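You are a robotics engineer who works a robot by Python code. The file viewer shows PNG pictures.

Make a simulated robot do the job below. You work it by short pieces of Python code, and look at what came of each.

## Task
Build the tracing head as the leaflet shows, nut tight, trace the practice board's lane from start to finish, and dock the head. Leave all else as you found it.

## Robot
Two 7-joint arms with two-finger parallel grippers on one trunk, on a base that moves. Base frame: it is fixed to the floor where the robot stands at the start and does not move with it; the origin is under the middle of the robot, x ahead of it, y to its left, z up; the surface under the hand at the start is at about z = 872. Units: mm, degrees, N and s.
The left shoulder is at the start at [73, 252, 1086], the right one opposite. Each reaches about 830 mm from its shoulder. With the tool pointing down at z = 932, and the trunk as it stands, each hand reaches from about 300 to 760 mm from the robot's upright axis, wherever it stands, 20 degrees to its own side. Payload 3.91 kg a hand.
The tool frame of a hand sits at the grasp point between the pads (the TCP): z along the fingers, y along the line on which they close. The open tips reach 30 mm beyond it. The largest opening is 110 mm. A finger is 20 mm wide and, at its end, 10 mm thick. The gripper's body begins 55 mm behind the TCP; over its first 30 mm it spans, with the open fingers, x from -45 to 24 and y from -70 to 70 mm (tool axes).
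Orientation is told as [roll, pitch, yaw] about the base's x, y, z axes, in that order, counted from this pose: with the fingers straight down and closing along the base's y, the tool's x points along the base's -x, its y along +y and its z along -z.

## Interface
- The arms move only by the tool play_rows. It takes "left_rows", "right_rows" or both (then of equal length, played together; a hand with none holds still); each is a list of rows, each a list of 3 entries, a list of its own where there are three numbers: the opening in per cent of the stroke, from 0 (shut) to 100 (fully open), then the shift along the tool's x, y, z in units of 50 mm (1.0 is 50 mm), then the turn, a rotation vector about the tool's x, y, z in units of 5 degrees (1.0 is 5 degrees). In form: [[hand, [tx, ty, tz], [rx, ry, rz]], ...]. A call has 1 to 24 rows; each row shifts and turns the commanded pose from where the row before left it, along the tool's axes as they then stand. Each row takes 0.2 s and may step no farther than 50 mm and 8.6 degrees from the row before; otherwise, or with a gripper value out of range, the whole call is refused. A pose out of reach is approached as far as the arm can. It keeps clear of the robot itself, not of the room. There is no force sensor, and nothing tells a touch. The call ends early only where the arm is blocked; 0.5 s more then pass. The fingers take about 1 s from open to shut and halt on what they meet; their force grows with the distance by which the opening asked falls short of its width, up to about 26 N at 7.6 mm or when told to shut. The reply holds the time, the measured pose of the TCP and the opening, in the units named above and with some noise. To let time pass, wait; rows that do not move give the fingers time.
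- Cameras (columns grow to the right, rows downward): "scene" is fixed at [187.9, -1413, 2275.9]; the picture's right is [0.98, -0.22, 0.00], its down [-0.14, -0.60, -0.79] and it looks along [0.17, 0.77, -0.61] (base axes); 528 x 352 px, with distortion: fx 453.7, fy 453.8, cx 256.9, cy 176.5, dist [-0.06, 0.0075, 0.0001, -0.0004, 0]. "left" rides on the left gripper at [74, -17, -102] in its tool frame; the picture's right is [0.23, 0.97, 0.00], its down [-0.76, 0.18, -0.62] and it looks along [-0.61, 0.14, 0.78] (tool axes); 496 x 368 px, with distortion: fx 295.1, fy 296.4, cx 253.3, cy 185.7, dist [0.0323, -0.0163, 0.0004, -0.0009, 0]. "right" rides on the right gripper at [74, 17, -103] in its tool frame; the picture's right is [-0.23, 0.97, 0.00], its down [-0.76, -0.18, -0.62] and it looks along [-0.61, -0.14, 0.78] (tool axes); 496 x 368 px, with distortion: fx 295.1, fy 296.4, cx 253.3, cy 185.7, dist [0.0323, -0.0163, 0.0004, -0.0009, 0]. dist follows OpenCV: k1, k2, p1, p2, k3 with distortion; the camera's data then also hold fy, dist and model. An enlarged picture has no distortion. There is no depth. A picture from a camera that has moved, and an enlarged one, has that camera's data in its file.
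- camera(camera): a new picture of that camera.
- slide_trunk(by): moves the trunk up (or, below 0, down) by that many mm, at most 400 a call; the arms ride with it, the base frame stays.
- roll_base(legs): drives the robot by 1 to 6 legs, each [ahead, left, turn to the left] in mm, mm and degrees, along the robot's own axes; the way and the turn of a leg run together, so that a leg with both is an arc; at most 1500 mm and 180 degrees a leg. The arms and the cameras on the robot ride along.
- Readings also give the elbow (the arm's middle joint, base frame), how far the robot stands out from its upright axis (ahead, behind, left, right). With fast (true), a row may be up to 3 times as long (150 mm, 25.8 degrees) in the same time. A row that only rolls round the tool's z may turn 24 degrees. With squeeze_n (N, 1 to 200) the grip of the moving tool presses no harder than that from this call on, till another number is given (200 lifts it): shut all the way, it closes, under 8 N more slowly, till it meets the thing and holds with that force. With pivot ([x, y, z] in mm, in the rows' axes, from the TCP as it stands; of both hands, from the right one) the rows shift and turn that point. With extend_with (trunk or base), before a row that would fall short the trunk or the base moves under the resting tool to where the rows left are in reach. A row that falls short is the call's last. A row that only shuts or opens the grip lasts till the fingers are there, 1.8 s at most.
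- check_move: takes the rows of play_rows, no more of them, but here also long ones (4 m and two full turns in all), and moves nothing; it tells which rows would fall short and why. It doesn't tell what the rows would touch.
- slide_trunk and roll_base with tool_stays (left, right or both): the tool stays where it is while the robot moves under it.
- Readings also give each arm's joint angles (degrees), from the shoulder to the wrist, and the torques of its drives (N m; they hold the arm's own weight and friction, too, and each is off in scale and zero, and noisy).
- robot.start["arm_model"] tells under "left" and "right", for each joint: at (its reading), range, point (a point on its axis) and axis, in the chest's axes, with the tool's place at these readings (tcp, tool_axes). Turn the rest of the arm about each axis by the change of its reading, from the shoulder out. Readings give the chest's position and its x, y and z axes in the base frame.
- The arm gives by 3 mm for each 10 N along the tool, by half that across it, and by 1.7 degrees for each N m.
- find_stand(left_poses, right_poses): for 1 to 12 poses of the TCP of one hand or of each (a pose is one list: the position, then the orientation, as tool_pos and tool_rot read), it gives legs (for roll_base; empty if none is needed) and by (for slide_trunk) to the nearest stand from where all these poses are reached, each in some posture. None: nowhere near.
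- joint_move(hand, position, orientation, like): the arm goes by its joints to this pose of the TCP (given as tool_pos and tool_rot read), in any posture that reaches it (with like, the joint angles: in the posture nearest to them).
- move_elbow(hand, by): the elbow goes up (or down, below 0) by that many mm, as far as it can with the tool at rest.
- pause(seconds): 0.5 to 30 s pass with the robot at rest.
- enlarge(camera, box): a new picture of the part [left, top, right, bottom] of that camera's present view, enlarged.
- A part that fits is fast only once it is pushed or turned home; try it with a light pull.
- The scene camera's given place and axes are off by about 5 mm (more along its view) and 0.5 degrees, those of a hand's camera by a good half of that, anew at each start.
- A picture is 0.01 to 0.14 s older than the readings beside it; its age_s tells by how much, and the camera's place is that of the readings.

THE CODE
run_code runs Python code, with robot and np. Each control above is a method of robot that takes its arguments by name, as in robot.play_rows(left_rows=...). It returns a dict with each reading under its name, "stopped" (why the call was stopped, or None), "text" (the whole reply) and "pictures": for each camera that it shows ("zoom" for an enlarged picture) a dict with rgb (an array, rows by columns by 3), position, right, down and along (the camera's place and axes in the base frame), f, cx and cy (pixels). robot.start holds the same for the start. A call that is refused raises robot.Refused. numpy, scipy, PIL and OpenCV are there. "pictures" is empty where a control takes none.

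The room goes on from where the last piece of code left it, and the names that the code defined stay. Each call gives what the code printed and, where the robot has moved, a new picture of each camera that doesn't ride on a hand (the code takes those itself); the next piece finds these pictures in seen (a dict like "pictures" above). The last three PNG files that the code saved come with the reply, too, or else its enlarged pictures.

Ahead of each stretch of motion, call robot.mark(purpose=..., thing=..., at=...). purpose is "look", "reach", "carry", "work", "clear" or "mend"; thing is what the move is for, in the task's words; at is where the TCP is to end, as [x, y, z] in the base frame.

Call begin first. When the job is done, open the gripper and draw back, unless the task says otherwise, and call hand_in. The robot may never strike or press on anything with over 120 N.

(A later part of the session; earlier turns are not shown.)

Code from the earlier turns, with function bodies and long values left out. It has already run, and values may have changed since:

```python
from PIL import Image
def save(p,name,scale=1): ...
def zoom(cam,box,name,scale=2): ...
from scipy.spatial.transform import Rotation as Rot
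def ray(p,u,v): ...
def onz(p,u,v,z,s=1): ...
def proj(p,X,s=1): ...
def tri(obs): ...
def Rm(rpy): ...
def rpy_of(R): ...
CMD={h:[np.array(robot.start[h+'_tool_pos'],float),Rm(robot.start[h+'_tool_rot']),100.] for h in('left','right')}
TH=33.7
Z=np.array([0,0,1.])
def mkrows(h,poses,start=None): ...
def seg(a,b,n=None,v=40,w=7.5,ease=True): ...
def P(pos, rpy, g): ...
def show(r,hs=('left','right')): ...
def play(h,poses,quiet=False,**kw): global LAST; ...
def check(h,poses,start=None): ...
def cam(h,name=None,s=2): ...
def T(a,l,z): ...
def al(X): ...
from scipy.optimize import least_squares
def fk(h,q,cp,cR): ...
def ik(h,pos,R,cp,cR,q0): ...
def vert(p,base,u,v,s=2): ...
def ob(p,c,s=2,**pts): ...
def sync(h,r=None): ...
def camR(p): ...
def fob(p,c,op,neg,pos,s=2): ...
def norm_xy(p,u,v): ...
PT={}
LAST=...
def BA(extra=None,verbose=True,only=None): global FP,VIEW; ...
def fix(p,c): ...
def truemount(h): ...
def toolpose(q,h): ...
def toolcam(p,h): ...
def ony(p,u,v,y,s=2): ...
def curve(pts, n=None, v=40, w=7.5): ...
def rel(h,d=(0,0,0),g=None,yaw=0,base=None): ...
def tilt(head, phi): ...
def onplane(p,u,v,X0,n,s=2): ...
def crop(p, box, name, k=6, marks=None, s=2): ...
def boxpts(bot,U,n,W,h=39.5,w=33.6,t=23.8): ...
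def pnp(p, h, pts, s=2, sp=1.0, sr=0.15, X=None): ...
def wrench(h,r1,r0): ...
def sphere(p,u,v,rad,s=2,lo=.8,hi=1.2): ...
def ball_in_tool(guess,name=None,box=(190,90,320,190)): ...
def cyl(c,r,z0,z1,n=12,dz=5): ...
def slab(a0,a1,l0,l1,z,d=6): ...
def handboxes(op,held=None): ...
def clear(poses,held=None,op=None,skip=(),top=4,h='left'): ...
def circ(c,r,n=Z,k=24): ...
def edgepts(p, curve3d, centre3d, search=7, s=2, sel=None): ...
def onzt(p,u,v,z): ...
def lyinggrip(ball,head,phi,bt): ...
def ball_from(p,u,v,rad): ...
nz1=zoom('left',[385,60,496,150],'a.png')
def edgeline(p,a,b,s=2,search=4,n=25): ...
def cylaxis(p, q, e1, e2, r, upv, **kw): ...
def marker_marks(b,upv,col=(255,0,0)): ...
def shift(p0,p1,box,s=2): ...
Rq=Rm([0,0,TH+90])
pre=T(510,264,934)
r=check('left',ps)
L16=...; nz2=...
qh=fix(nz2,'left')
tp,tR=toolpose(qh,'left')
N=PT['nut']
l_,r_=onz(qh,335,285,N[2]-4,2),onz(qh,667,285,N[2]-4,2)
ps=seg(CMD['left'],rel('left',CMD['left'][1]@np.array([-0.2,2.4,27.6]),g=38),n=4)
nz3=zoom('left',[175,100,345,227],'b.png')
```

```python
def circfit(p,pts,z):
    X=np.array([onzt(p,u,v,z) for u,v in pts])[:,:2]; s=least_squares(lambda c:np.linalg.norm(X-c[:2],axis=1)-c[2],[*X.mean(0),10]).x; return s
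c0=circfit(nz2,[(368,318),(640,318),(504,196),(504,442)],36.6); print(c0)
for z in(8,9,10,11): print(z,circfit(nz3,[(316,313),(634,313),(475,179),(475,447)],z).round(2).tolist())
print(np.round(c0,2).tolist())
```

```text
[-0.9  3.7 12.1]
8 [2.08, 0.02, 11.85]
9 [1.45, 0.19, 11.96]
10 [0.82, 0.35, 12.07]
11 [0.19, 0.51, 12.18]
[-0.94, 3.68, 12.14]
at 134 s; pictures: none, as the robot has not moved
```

```python
c=rel('left',CMD['left'][1]@np.array([0.3,0.3,0]),g=35); play('left',[c,rel('left',g=0,base=c)],squeeze_n=14)
if 27<LAST['left_opening']<32:
    hov=T(480.5,29.5,1039.6+10+35.5)
    robot.mark(purpose='carry',thing='nut',at=list(hov))
    play('left',seg(CMD['left'],rel('left',(0,0,18)),n=3),quiet=True)
    nz4=zoom('left',[175,80,345,207],'a.png'); print('open',LAST['left_opening'])
    if 27<LAST['left_opening']<32:
        ps=curve([CMD['left'],rel('left',(0,0,150)),P(T(492,110,1125),Rq,0),P(hov+25*Z,Rq,0),P(hov,Rq,0)],v=40); ps+=ps[-1:]*3
        clear(ps,held=([-15,-15,10],[15,15,36]),op=30,skip=('nut',)); r=check('left',ps)
        if 'every row' in r['text']:
            play('left',ps)
            nz5=zoom('left',[175,50,345,177],'b.png')
            s49=zoom('scene',[180,130,268,189],'c.png')
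```

```text
t 134.7 stopped None
left [276.7, 501.7, 906.6] [0.1, 0.2, 123.7] open 29.1 | cmd [275.6 501.  906.4] [  0.    0.  123.7] 
   q [115.7, 39.1, -124.6, 91.2, 97.3, -61.0, 137.7] tau [17.09, -0.93, 7.06, -0.79, -0.01, -0.01, 0.0] elbow [8.3, 541.8, 1242.5]
open 29.1
[(('pen', 'held'), (9.1, 13)), (('pen', 'f-'), (16.1, 13)), (('pen', 'f+'), (17.3, 10)), (('barrel', 'held'), (23.1, 13))] of 14
every row is in reach
t 138.7 stopped None
left [383.2, 290.0, 1086.7] [0.1, 0.2, 123.7] open 29.1 | cmd [ 383.4  291.1 1085.1] [  0.    0.  123.7] 
   q [131.5, 12.0, -112.0, 88.1, 115.2, -75.5, 157.8] tau [16.83, 0.81, 7.18, -2.86, -0.01, 0.01, 0.03] elbow [123.1, 436.7, 1340.2]
at 139 s; pictures: scene, a.png, b.png, c.png
```

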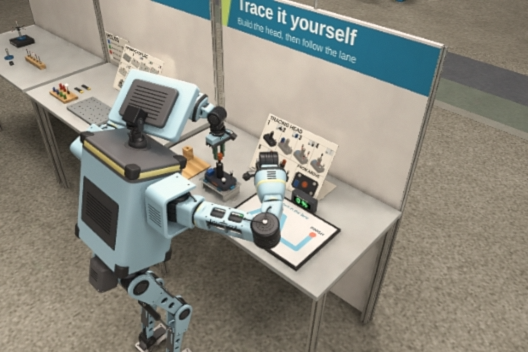

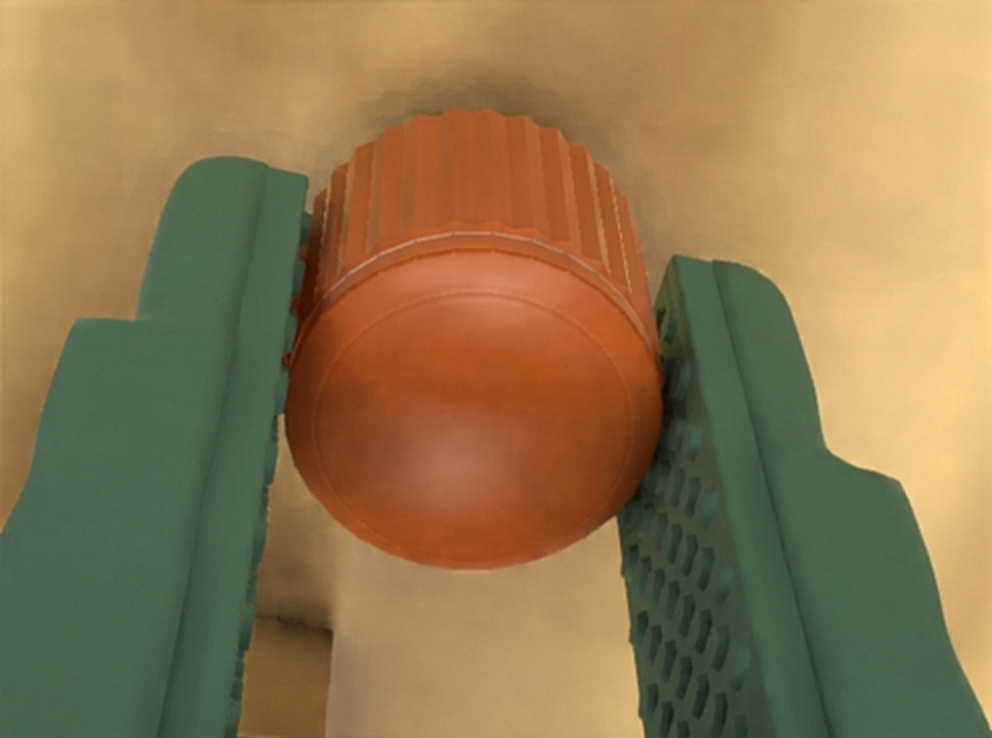

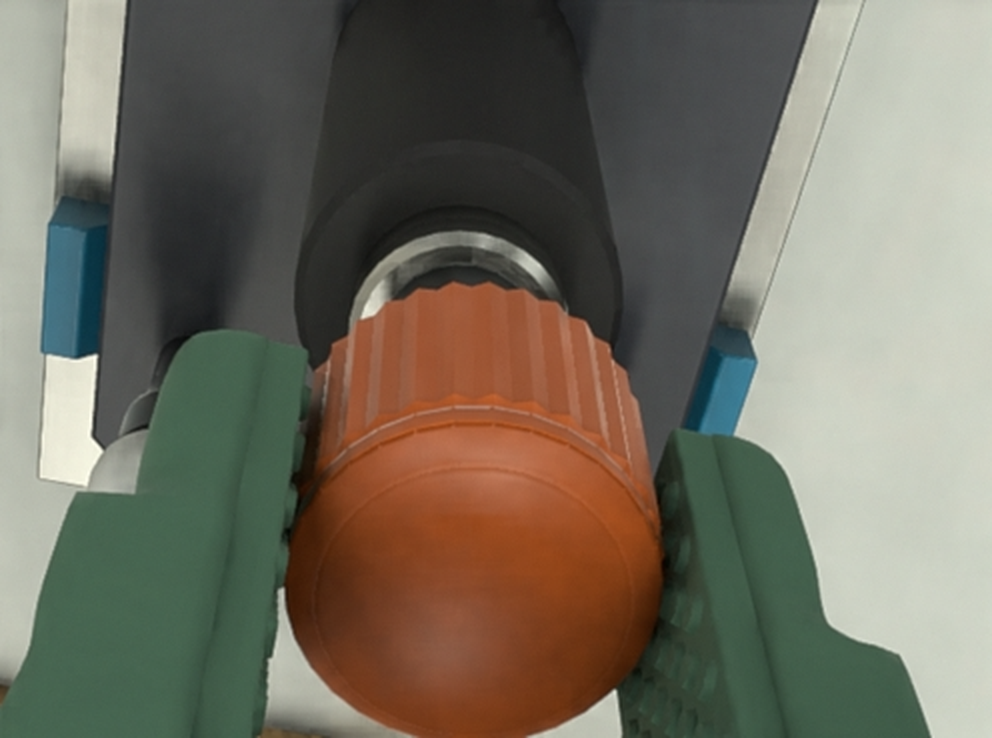

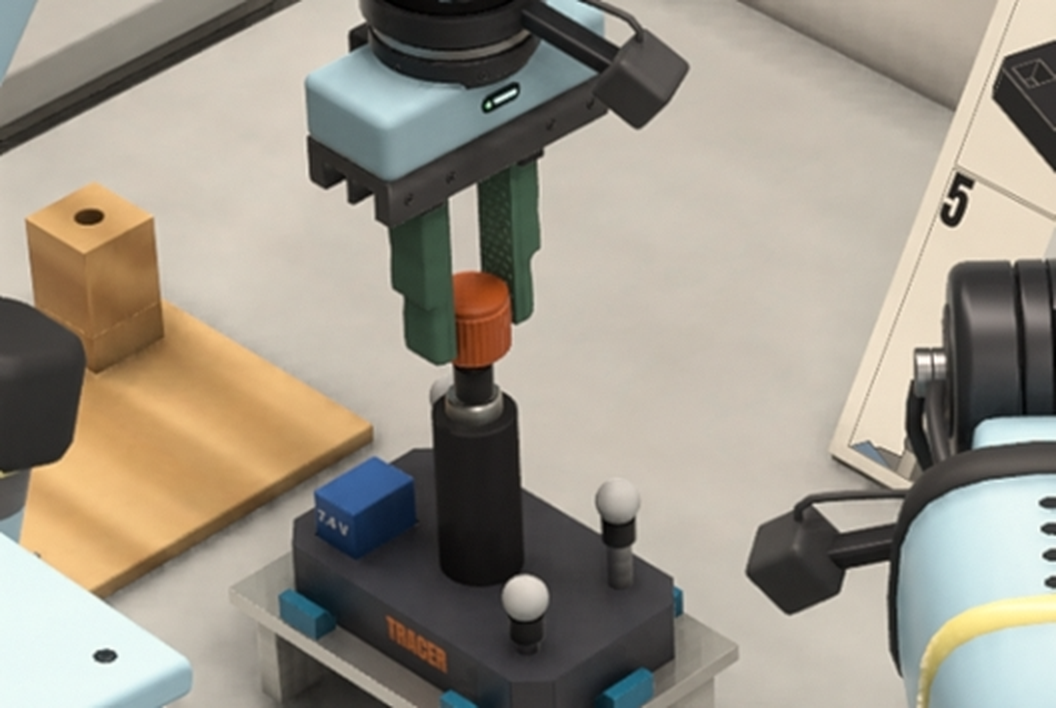

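```python
cn=circfit(nz4,[(315,425),(634,425),(475,290),(475,560)],10.5); print('nut',cn.round(2).tolist(), 'near bottom',onzt(nz5,466,282,35.5))
qh=fix(nz5,'left'); tp,tR=toolpose(qh,'left'); print(al(tp),rpy_of(tR))
for z in(68,69,70,71): print(z,circfit(nz5,[(294,300),(623,300),(458,141)],z).round(2).tolist(),circfit(nz5,[(349,322),(567,312),(458,231)],z-8).round(2).tolist())
qs=fix(s49,'scene'); 
crop(qs,(410,250,550,450),'a.png',5,[(circ(tp+tR@np.array([cn[0],cn[1],35.5]),15),(255,0,0)),(circ(PT['hole'],10.7),(0,255,0)),(circ(PT['hole']-8.5*Z,17),(0,255,0))])
```

```text
nut [0.81, 0.32, 12.15] near bottom [15.6 -3.7 35.5]
[ 481.2   27.9 1086.3] [  0.1   0.1 123.8]
68 [-0.27, -0.54, 16.83] [-0.16, -0.54, 10.95]
69 [-0.69, -0.44, 16.93] [-0.6, -0.44, 11.02]
70 [-1.11, -0.34, 17.03] [-1.04, -0.33, 11.09]
71 [-1.53, -0.24, 17.13] [-1.48, -0.23, 11.16]
at 139 s; pictures: a.png
```

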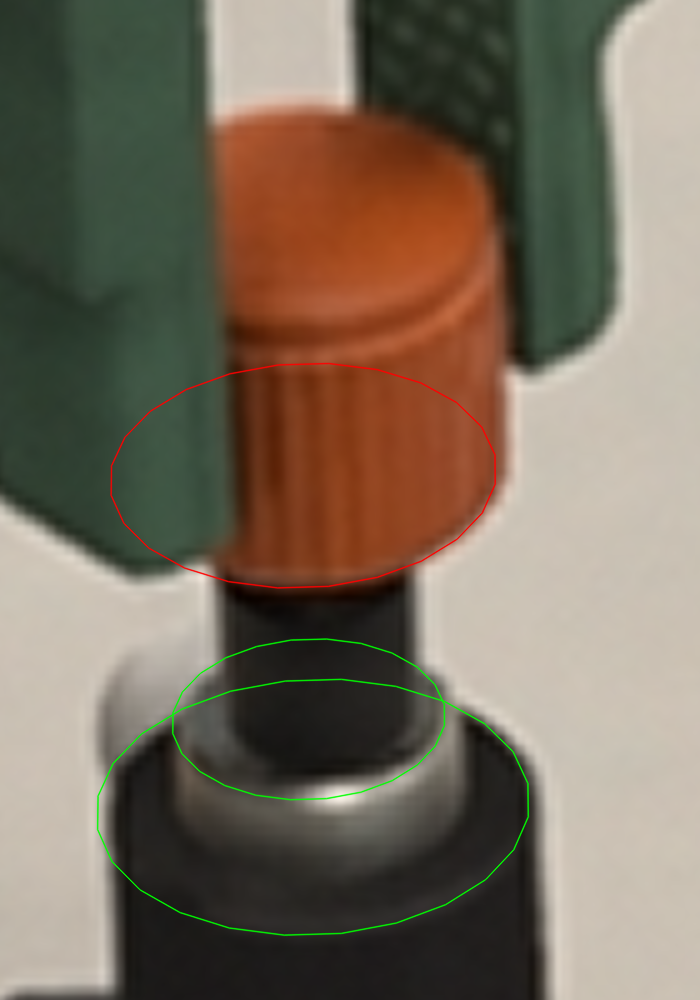

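```python
c=rel('left',CMD['left'][1]@np.array([-1.4,-0.6,6])); ps=[c]+seg(c,rel('left',(0,0,-16),base=c),n=3); play('left',ps+ps[-1:],squeeze_n=26); FREE=LAST
nz6=zoom('left',[175,60,345,187],'b.png')
s50=zoom('scene',[180,130,268,189],'c.png'); crop(fix(s50,'scene'),(410,280,550,450),'c.png',5)
```

```text
t 140.1 stopped None
left [384.1, 292.3, 1062.8] [0.2, 0.1, 123.7] open 28.9 | cmd [ 383.1  292.6 1063.1] [  0.    0.  123.7] 
   q [129.3, 11.9, -113.1, 88.5, 113.2, -73.6, 158.3] tau [17.59, 0.63, 7.43, -3.24, -0.21, 0.18, -0.02] elbow [124.6, 438.9, 1328.5]
at 140 s; pictures: scene, b.png, c.png
```

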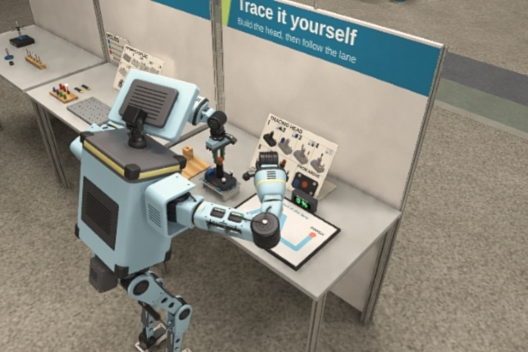

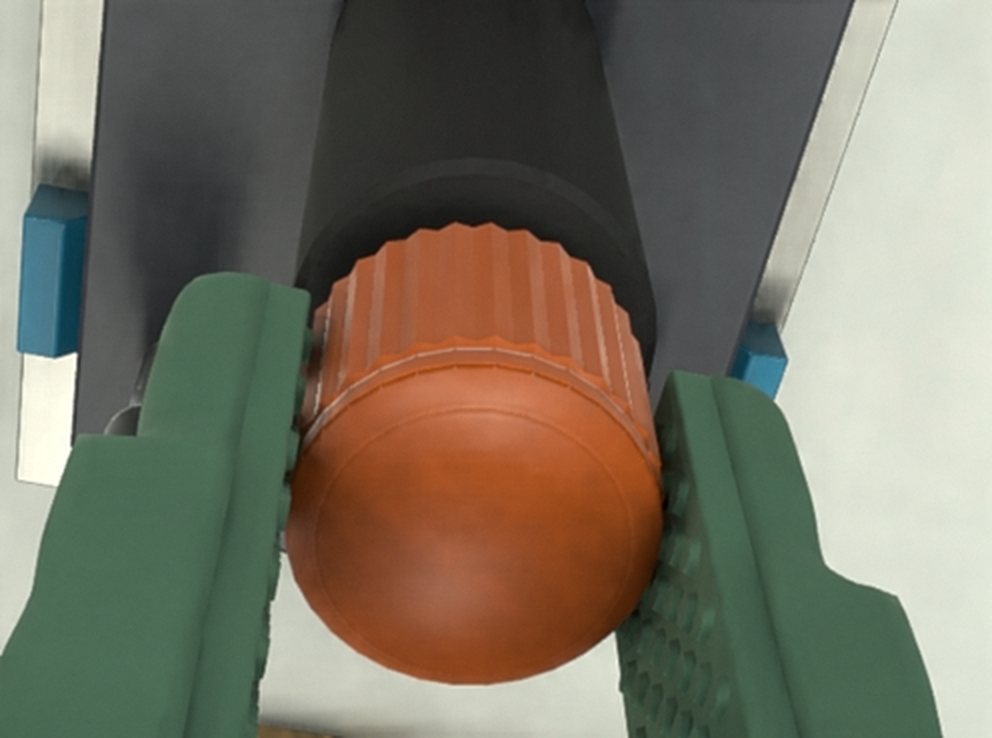

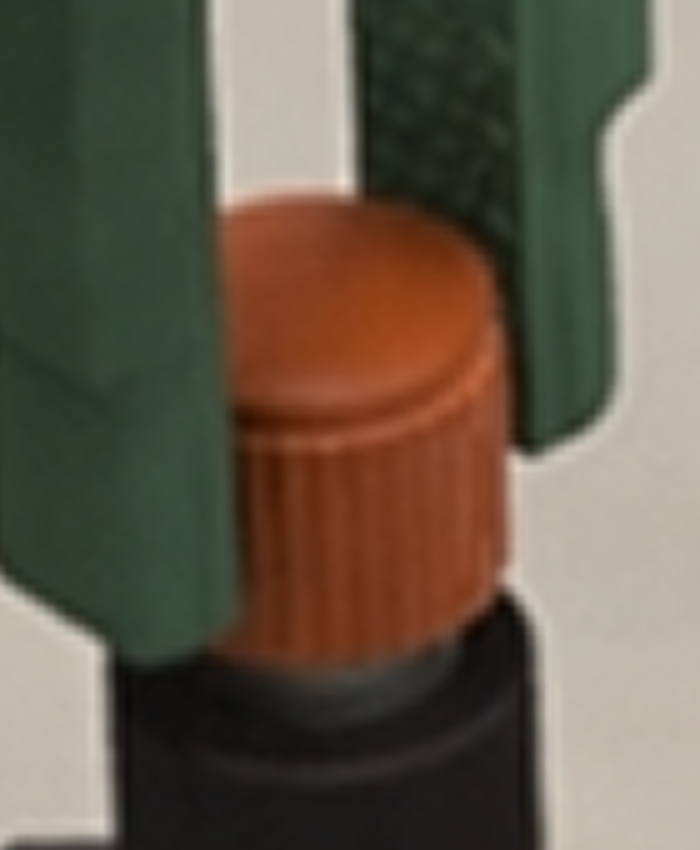

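```python
robot.mark(purpose='work',thing='nut',at=list(CMD['left'][0]-11*Z))
play('left',seg(CMD['left'],rel('left',(0,0,-5)),n=3,ease=False)); print('F',wrench('left',LAST,FREE))
if wrench('left',LAST,FREE)[2]>-3:
    play('left',seg(CMD['left'],rel('left',(0,0,-2.5)),n=2,ease=False)); print('F',wrench('left',LAST,FREE))
nz7=zoom('left',[175,60,345,187],'b.png')
s51=zoom('scene',[180,130,268,189],'c.png'); crop(fix(s51,'scene'),(410,280,550,450),'c.png',5)
```

```text
t 140.9 stopped None
left [383.7, 290.7, 1061.9] [0.4, 0.0, 123.8] open 28.9 | cmd [ 383.1  292.6 1058.1] [  0.    0.  123.7] 
   q [129.1, 11.9, -113.2, 88.4, 113.1, -73.6, 158.2] tau [14.89, 1.65, 5.18, -3.3, -0.84, 0.34, -0.06] elbow [123.7, 442.2, 1323.3]
F [ 3.3  0.6 -6.8]
at 141 s; pictures: scene, b.png, c.png
```

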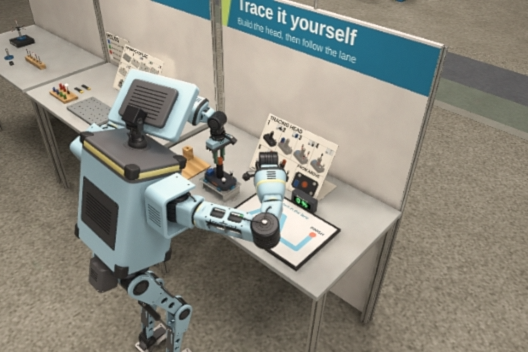

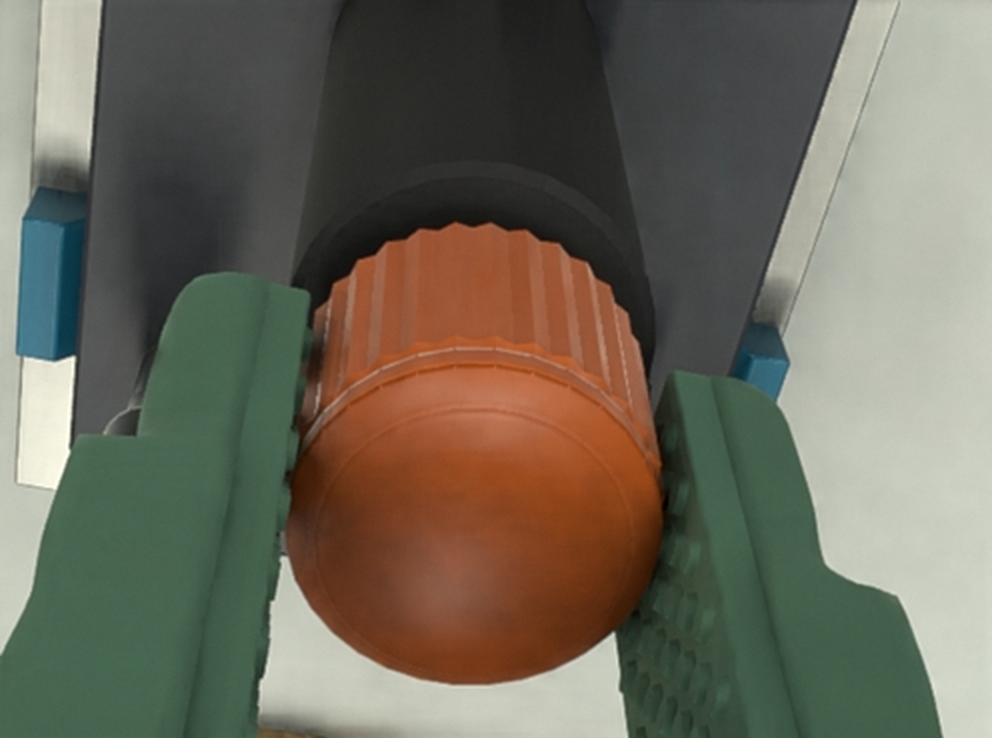

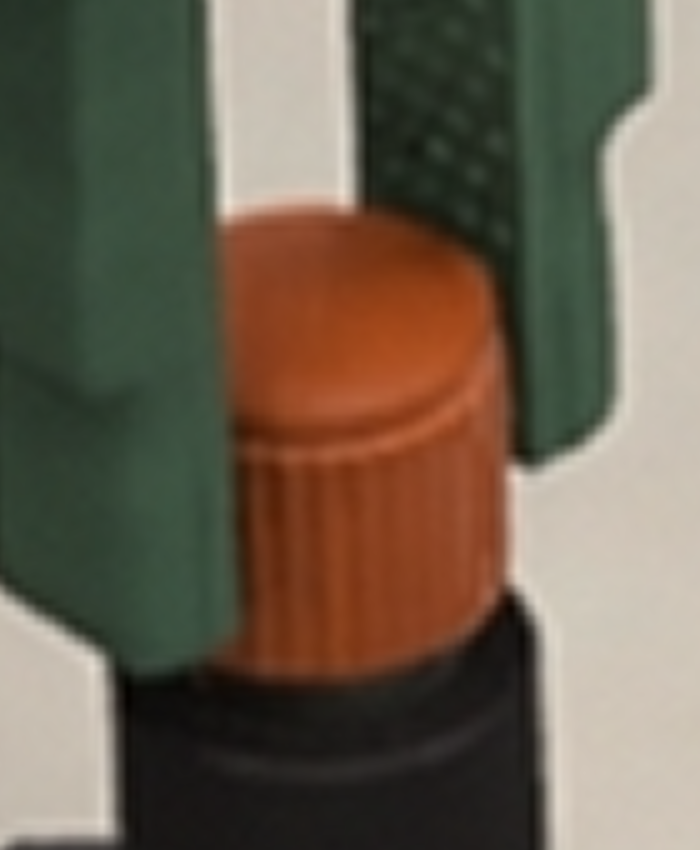

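```python
import inspect
print({k:v for k,v in FREE.items() if k.startswith('left')})
n0=cam('left','a.png'); zn0=zoom('scene',[180,130,268,189],'b.png'); s0=cam('scene','c.png')
```

```text
{'left_tool_pos': [384.1, 292.3, 1062.8], 'left_tool_rot': [0.2, 0.1, 123.7], 'left_opening': 28.9, 'left_joint angles': [129.3, 11.9, -113.1, 88.5, 113.2, -73.6, 158.3], 'left_joint torques': [17.59, 0.63, 7.43, -3.24, -0.21, 0.18, -0.02], 'left_elbow': [124.6, 438.9, 1328.5], "left joints allow a turn about the tool's z of": [330.0, -30.0]}
at 141 s; pictures: a.png, b.png, c.png
```

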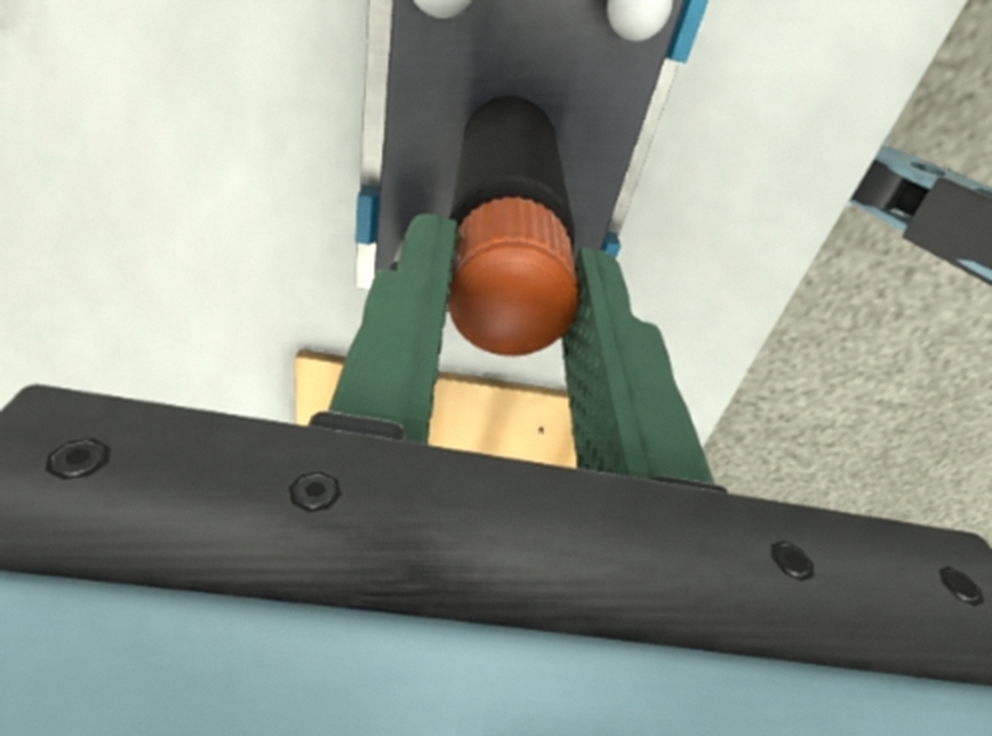

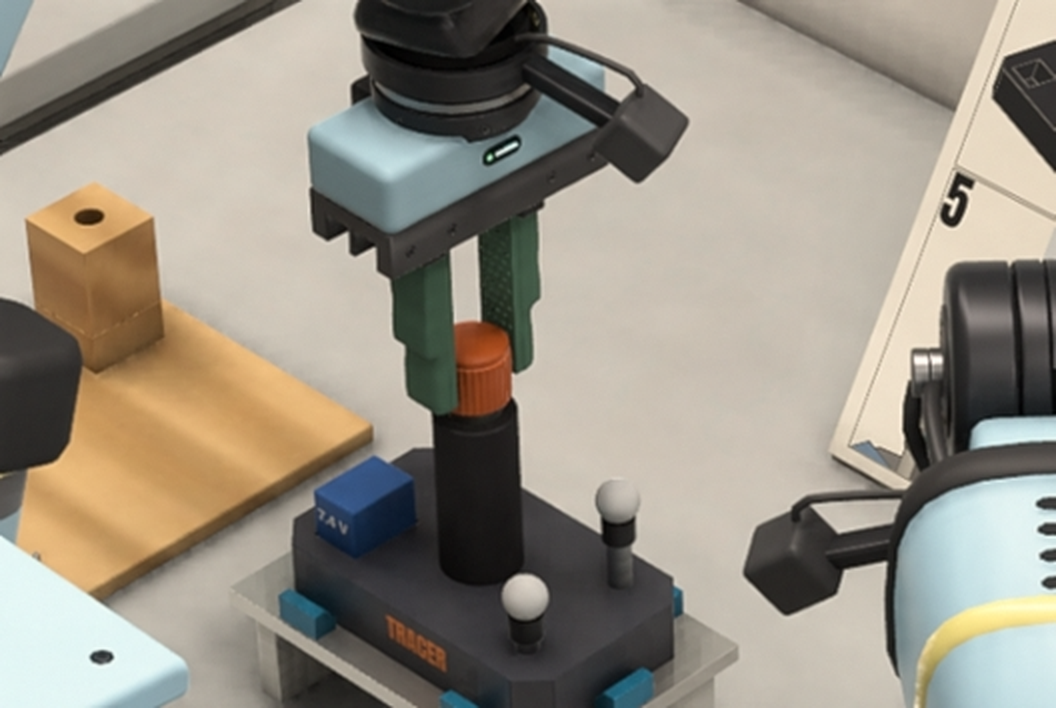

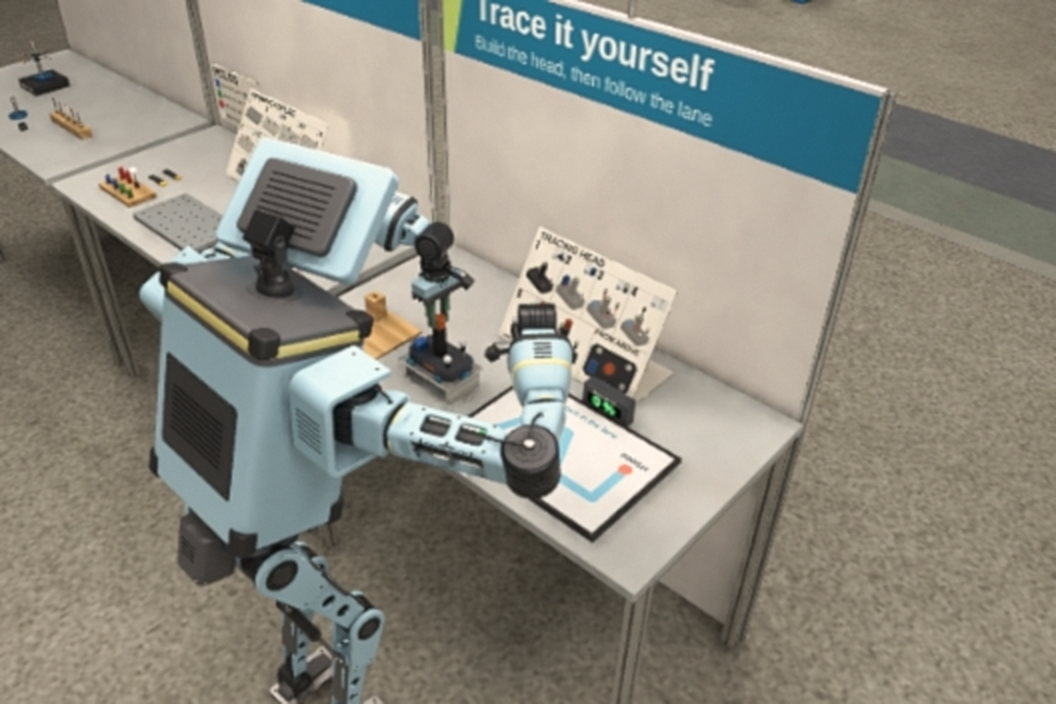

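```python
NC=np.array([0.6,0,0])
def screw(h,deg,dz,step=20,dxy=(0,0,0)):
    p,R,g=CMD[h]; c=p+R@NC; n=int(np.ceil(abs(deg)/step)); out=[]
    for i in range(1,n+1):
        s=i/n; Q=R@Rot.from_euler('z',deg*s,degrees=True).as_matrix()
        out.append([c+np.array(dxy)*s+[0,0,dz*s]-Q@NC,Q,g])
    return out
print(al(CMD['left'][0]))
ps=screw('left',100,-1.0,dxy=T(-.7,0,0))
check('left',ps)
robot.mark(purpose='work',thing='nut',at=ps[-1][0].tolist())
R_pre=LAST
r=play('left',ps); print(wrench('left',LAST,FREE))
n1=cam('left','a.png'); zn1=zoom('scene',[180,130,268,189],'b.png')
```

```text
[ 481.1   30.9 1058.1]
every row is in reach
t 142.4 stopped None
left [386.4, 291.4, 1060.4] [-0.2, -0.1, 23.9] open 28.9 | cmd [ 383.4  292.  1057.1] [ 0.   0.  23.7] 
   q [121.2, 14.0, -103.5, 88.1, 104.5, -80.7, 61.0] tau [14.37, 2.06, 4.77, -0.97, -0.19, -0.59, -0.09] elbow [125.9, 452.3, 1292.5]
[-2.5  3.6 -6.3]
at 142 s; pictures: scene, a.png, b.png
```

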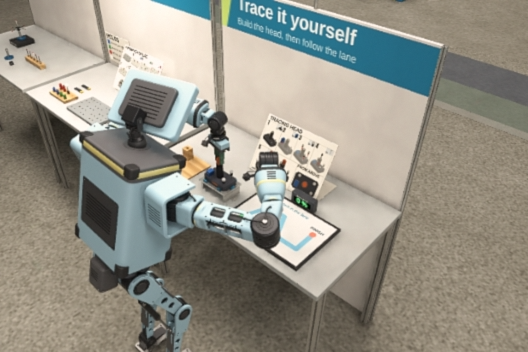

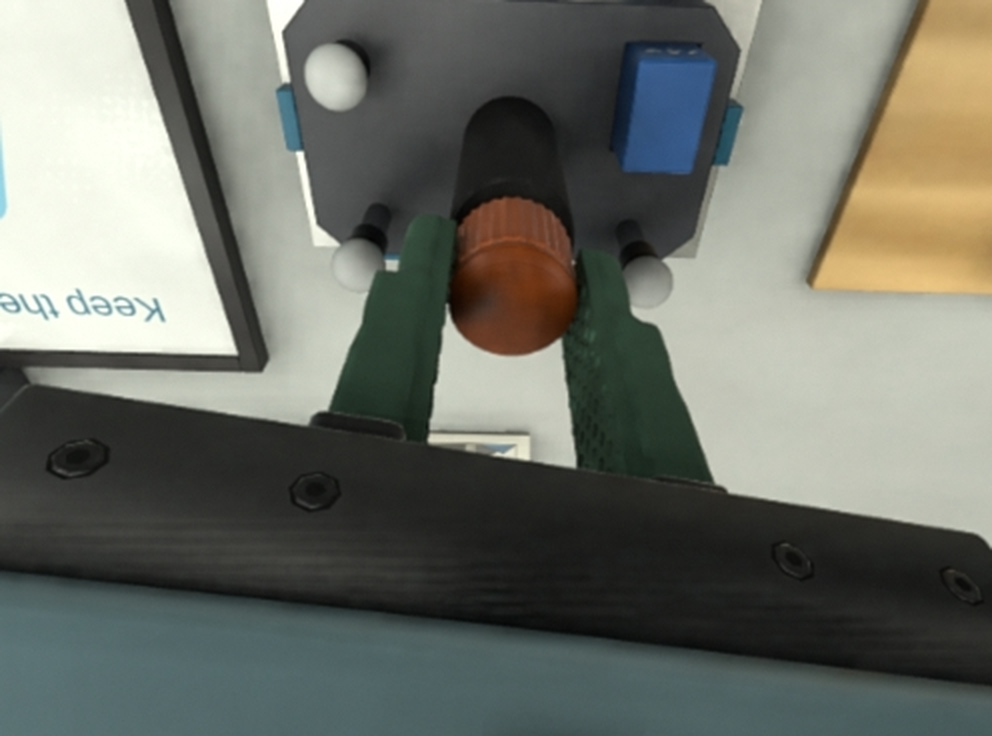

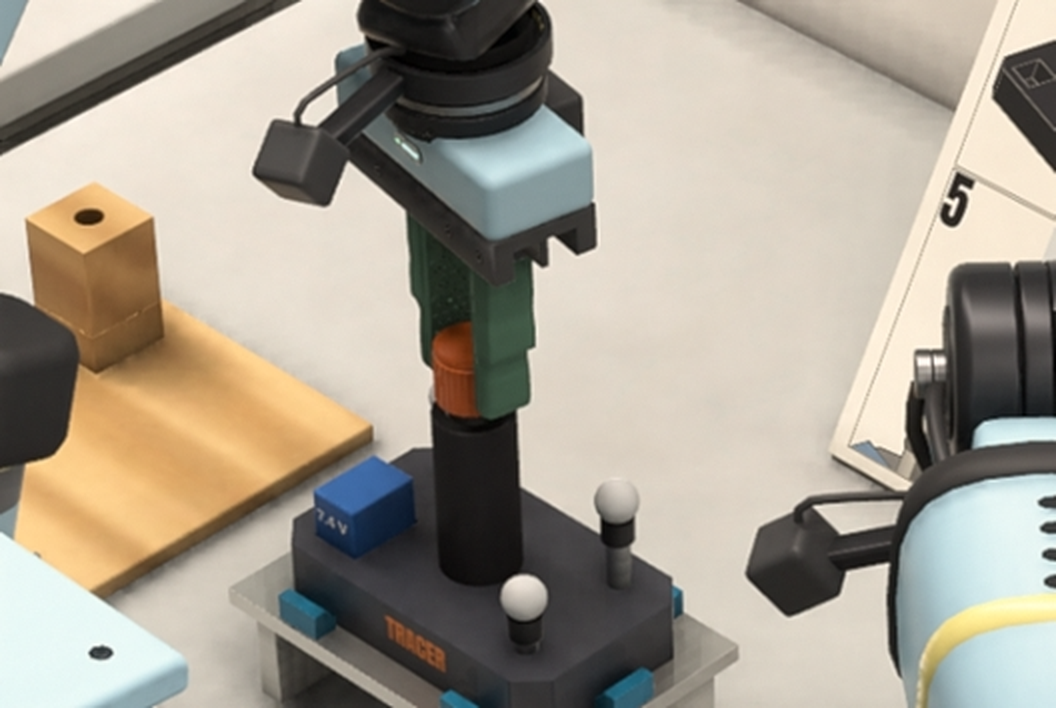

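```python
print(shift(zn0,zn1,[455,325,475,345]) if False else '')
ps=screw('left',110,-1.2)
robot.mark(purpose='work',thing='nut',at=ps[-1][0].tolist())
r=play('left',ps); print(wrench('left',LAST,FREE), r["left joints allow a turn about the tool's z of"])
n2=cam('left','a.png'); zn2=zoom('scene',[180,130,268,189],'b.png')
```

```text
t 144.0 stopped None
left [383.5, 288.5, 1061.4] [0.1, -0.2, -86.1] open 28.9 | cmd [ 382.9  291.2 1055.9] [  0.    0.  -86.3] 
   q [117.2, 14.9, -98.0, 88.5, 100.3, -84.7, -47.8] tau [13.84, 1.81, 3.48, -1.38, -1.06, -0.48, -0.04] elbow [125.5, 456.2, 1270.9]
[ 1.3  3.8 -9.8] [120.0, -240.0]
at 144 s; pictures: scene, a.png, b.png
```

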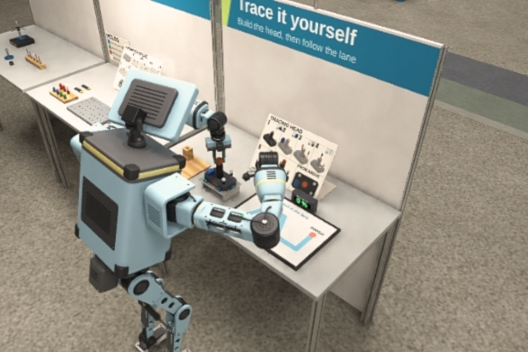

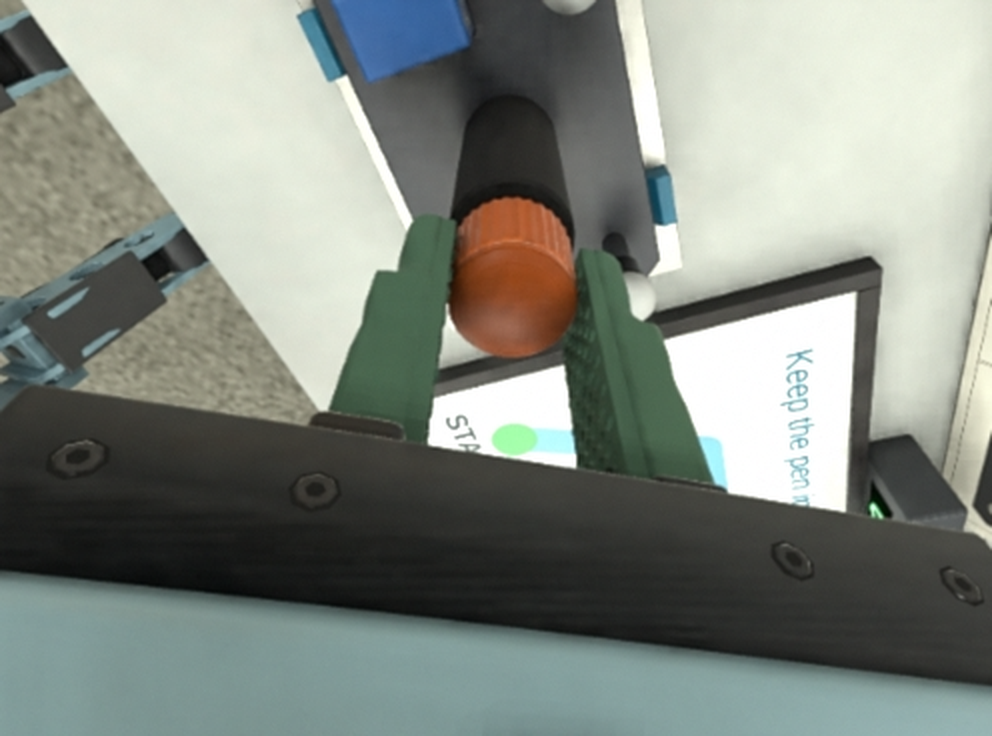

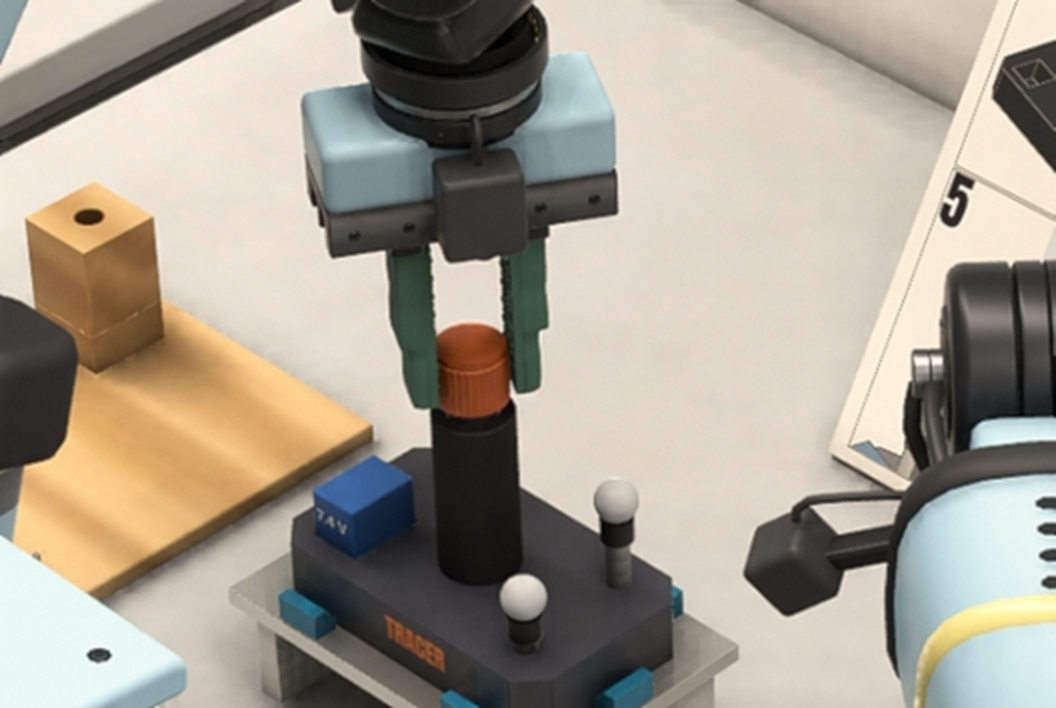

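```python
def strip(ps,box,name,k=4):
    ims=[]
    for p in ps:
        crop(p,box,'t.png',k); ims.append(np.array(Image.open('t.png')))
    a=np.hstack(ims); return a
a=strip([zn0,zn1,zn2],[420,300,540,460],'a.png',4); g=(255*(a/255.)**.55).astype(np.uint8); Image.fromarray(g).save('a.png')
a=strip([n0,n1,n2],[430,70,600,380],'b.png',3); g=(255*(a/255.)**.55).astype(np.uint8); Image.fromarray(g).save('b.png')
import os; os.remove('t.png')
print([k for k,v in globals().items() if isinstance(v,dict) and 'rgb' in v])
```

```text
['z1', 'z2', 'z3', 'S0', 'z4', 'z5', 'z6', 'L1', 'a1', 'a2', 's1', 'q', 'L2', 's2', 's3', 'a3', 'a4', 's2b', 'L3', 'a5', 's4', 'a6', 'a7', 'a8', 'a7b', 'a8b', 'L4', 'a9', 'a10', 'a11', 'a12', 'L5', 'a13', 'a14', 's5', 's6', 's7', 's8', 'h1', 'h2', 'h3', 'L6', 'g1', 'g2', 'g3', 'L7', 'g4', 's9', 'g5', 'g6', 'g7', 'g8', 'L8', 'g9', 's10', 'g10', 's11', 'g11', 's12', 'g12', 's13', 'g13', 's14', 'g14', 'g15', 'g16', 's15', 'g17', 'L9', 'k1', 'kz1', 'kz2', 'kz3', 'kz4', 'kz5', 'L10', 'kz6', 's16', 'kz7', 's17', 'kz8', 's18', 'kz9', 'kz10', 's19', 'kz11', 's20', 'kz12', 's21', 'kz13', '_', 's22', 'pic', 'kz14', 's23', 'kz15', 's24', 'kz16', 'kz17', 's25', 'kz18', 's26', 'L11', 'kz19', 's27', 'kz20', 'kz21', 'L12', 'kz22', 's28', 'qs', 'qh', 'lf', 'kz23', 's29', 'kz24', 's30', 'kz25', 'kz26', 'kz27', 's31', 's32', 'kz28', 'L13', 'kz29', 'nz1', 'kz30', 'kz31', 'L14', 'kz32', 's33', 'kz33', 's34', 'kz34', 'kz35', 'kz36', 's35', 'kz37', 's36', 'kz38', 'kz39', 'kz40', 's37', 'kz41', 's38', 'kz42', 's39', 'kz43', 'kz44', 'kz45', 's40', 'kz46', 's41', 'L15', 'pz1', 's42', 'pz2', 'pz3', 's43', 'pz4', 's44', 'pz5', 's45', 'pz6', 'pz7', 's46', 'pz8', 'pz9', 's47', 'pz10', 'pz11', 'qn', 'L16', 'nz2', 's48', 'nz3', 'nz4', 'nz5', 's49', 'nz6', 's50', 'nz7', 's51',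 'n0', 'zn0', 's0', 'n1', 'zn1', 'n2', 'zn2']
at 144 s; pictures: a.png, b.png
```

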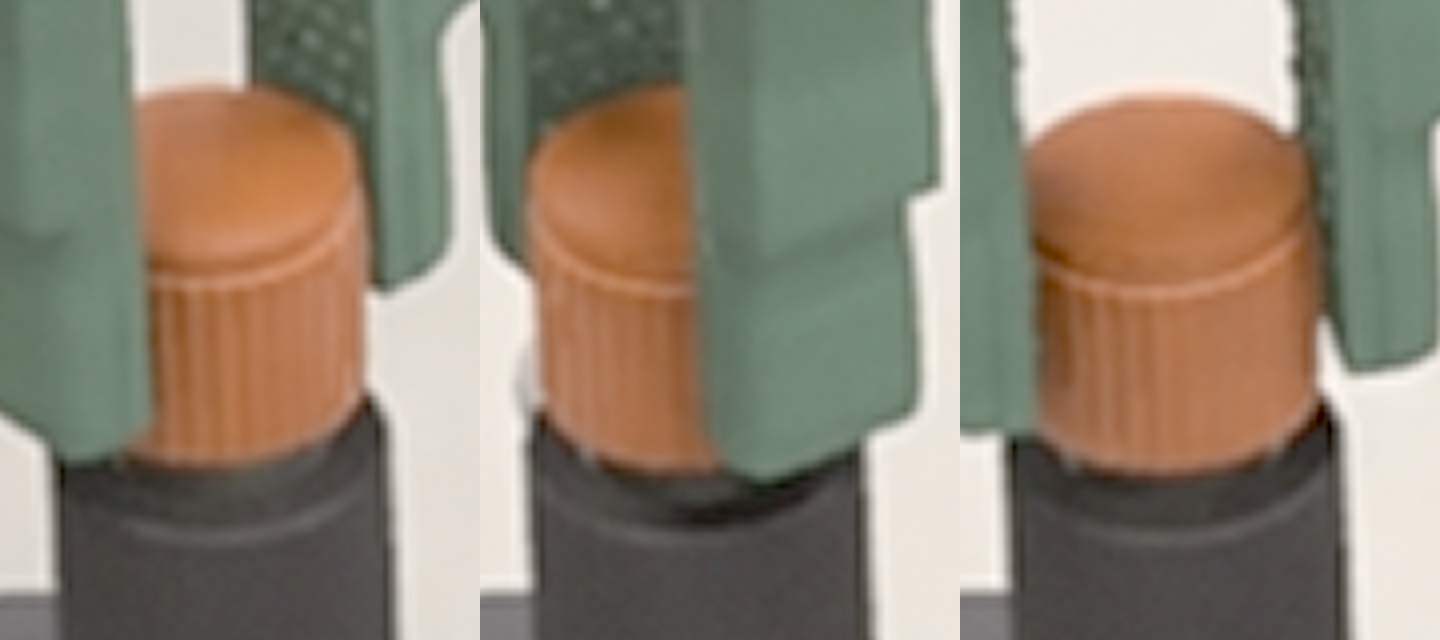

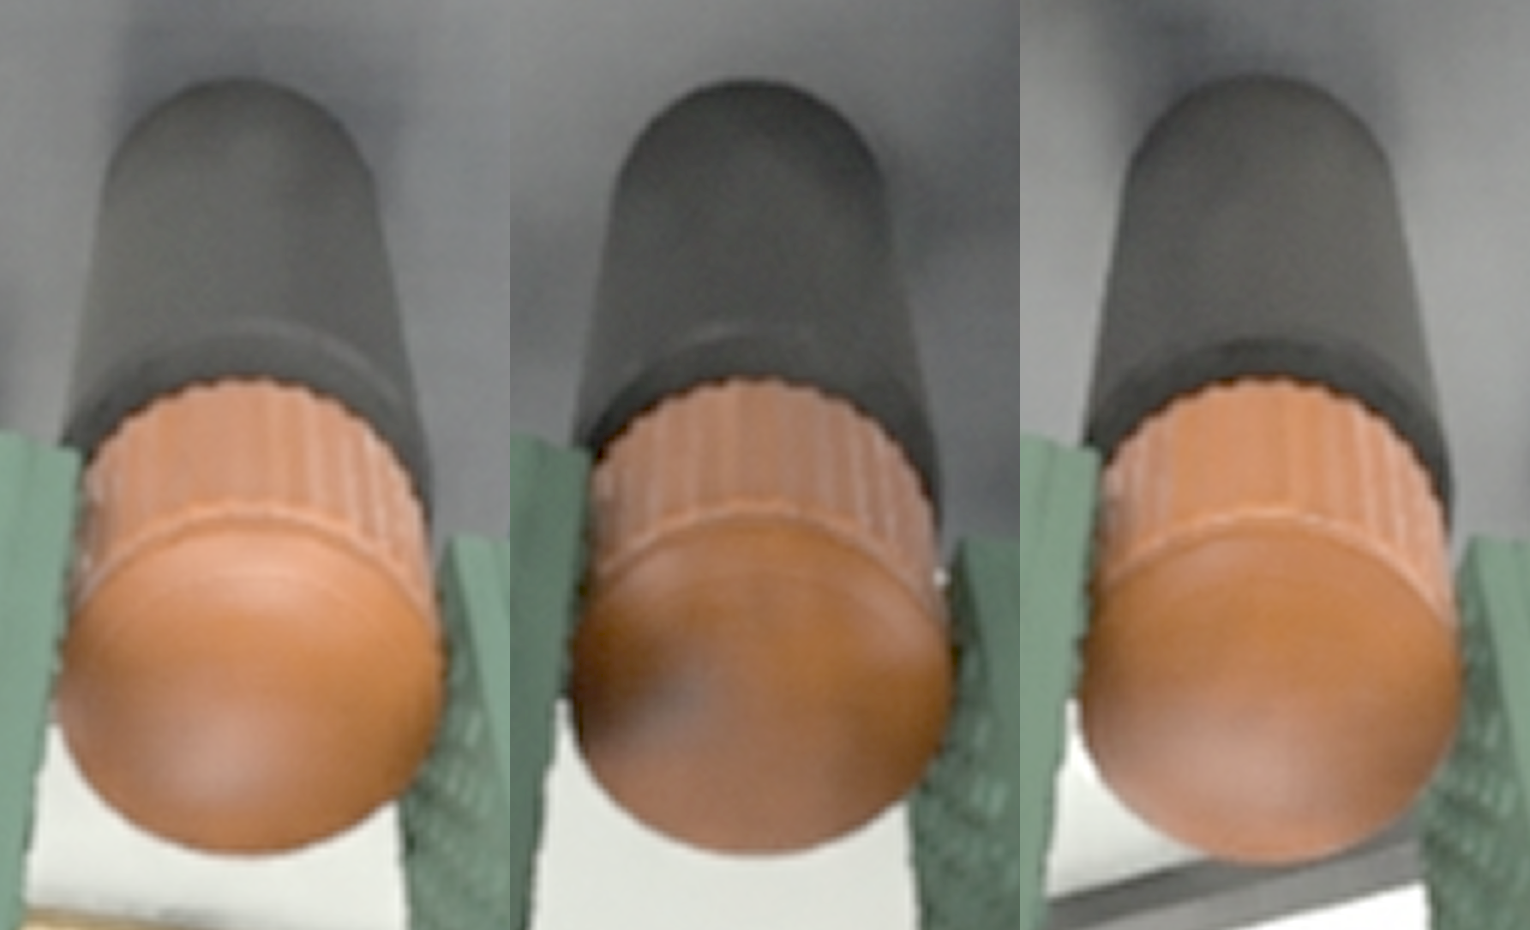

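```python
ps=screw('left',110,0.3,dxy=T(0.2,-0.6,0))
robot.mark(purpose='work',thing='nut',at=ps[-1][0].tolist())
r=play('left',ps); print(wrench('left',LAST,FREE), r["left joints allow a turn about the tool's z of"])
n3=cam('left'); zn3=zoom('scene',[180,130,268,189],'c.png')
def gm(a,name,g=.55): Image.fromarray((255*(a/255.)**g).astype(np.uint8)).save(name)
a=strip([zn0,zn2,zn3],[420,300,540,460],'a.png',4); b=strip([n0,n2,n3],[430,70,600,380],'b.png',3); os.remove('t.png'); gm(a,'a.png'); gm(b,'b.png')
```

```text
t 145.7 stopped None
left [382.1, 290.9, 1059.9] [0.1, -0.1, 163.8] open 28.9 | cmd [ 382.8  291.5 1056.2] [  0.    0.  163.7] 
   q [113.3, 15.2, -92.9, 88.4, 96.4, -89.1, -157.5] tau [14.1, 0.84, 5.5, -1.4, -0.92, 0.49, -0.07] elbow [127.1, 460.6, 1252.0]
[ 2.2 -1.1 -7.7] [10.0, -350.0]
at 146 s; pictures: scene, c.png, a.png, b.png
```

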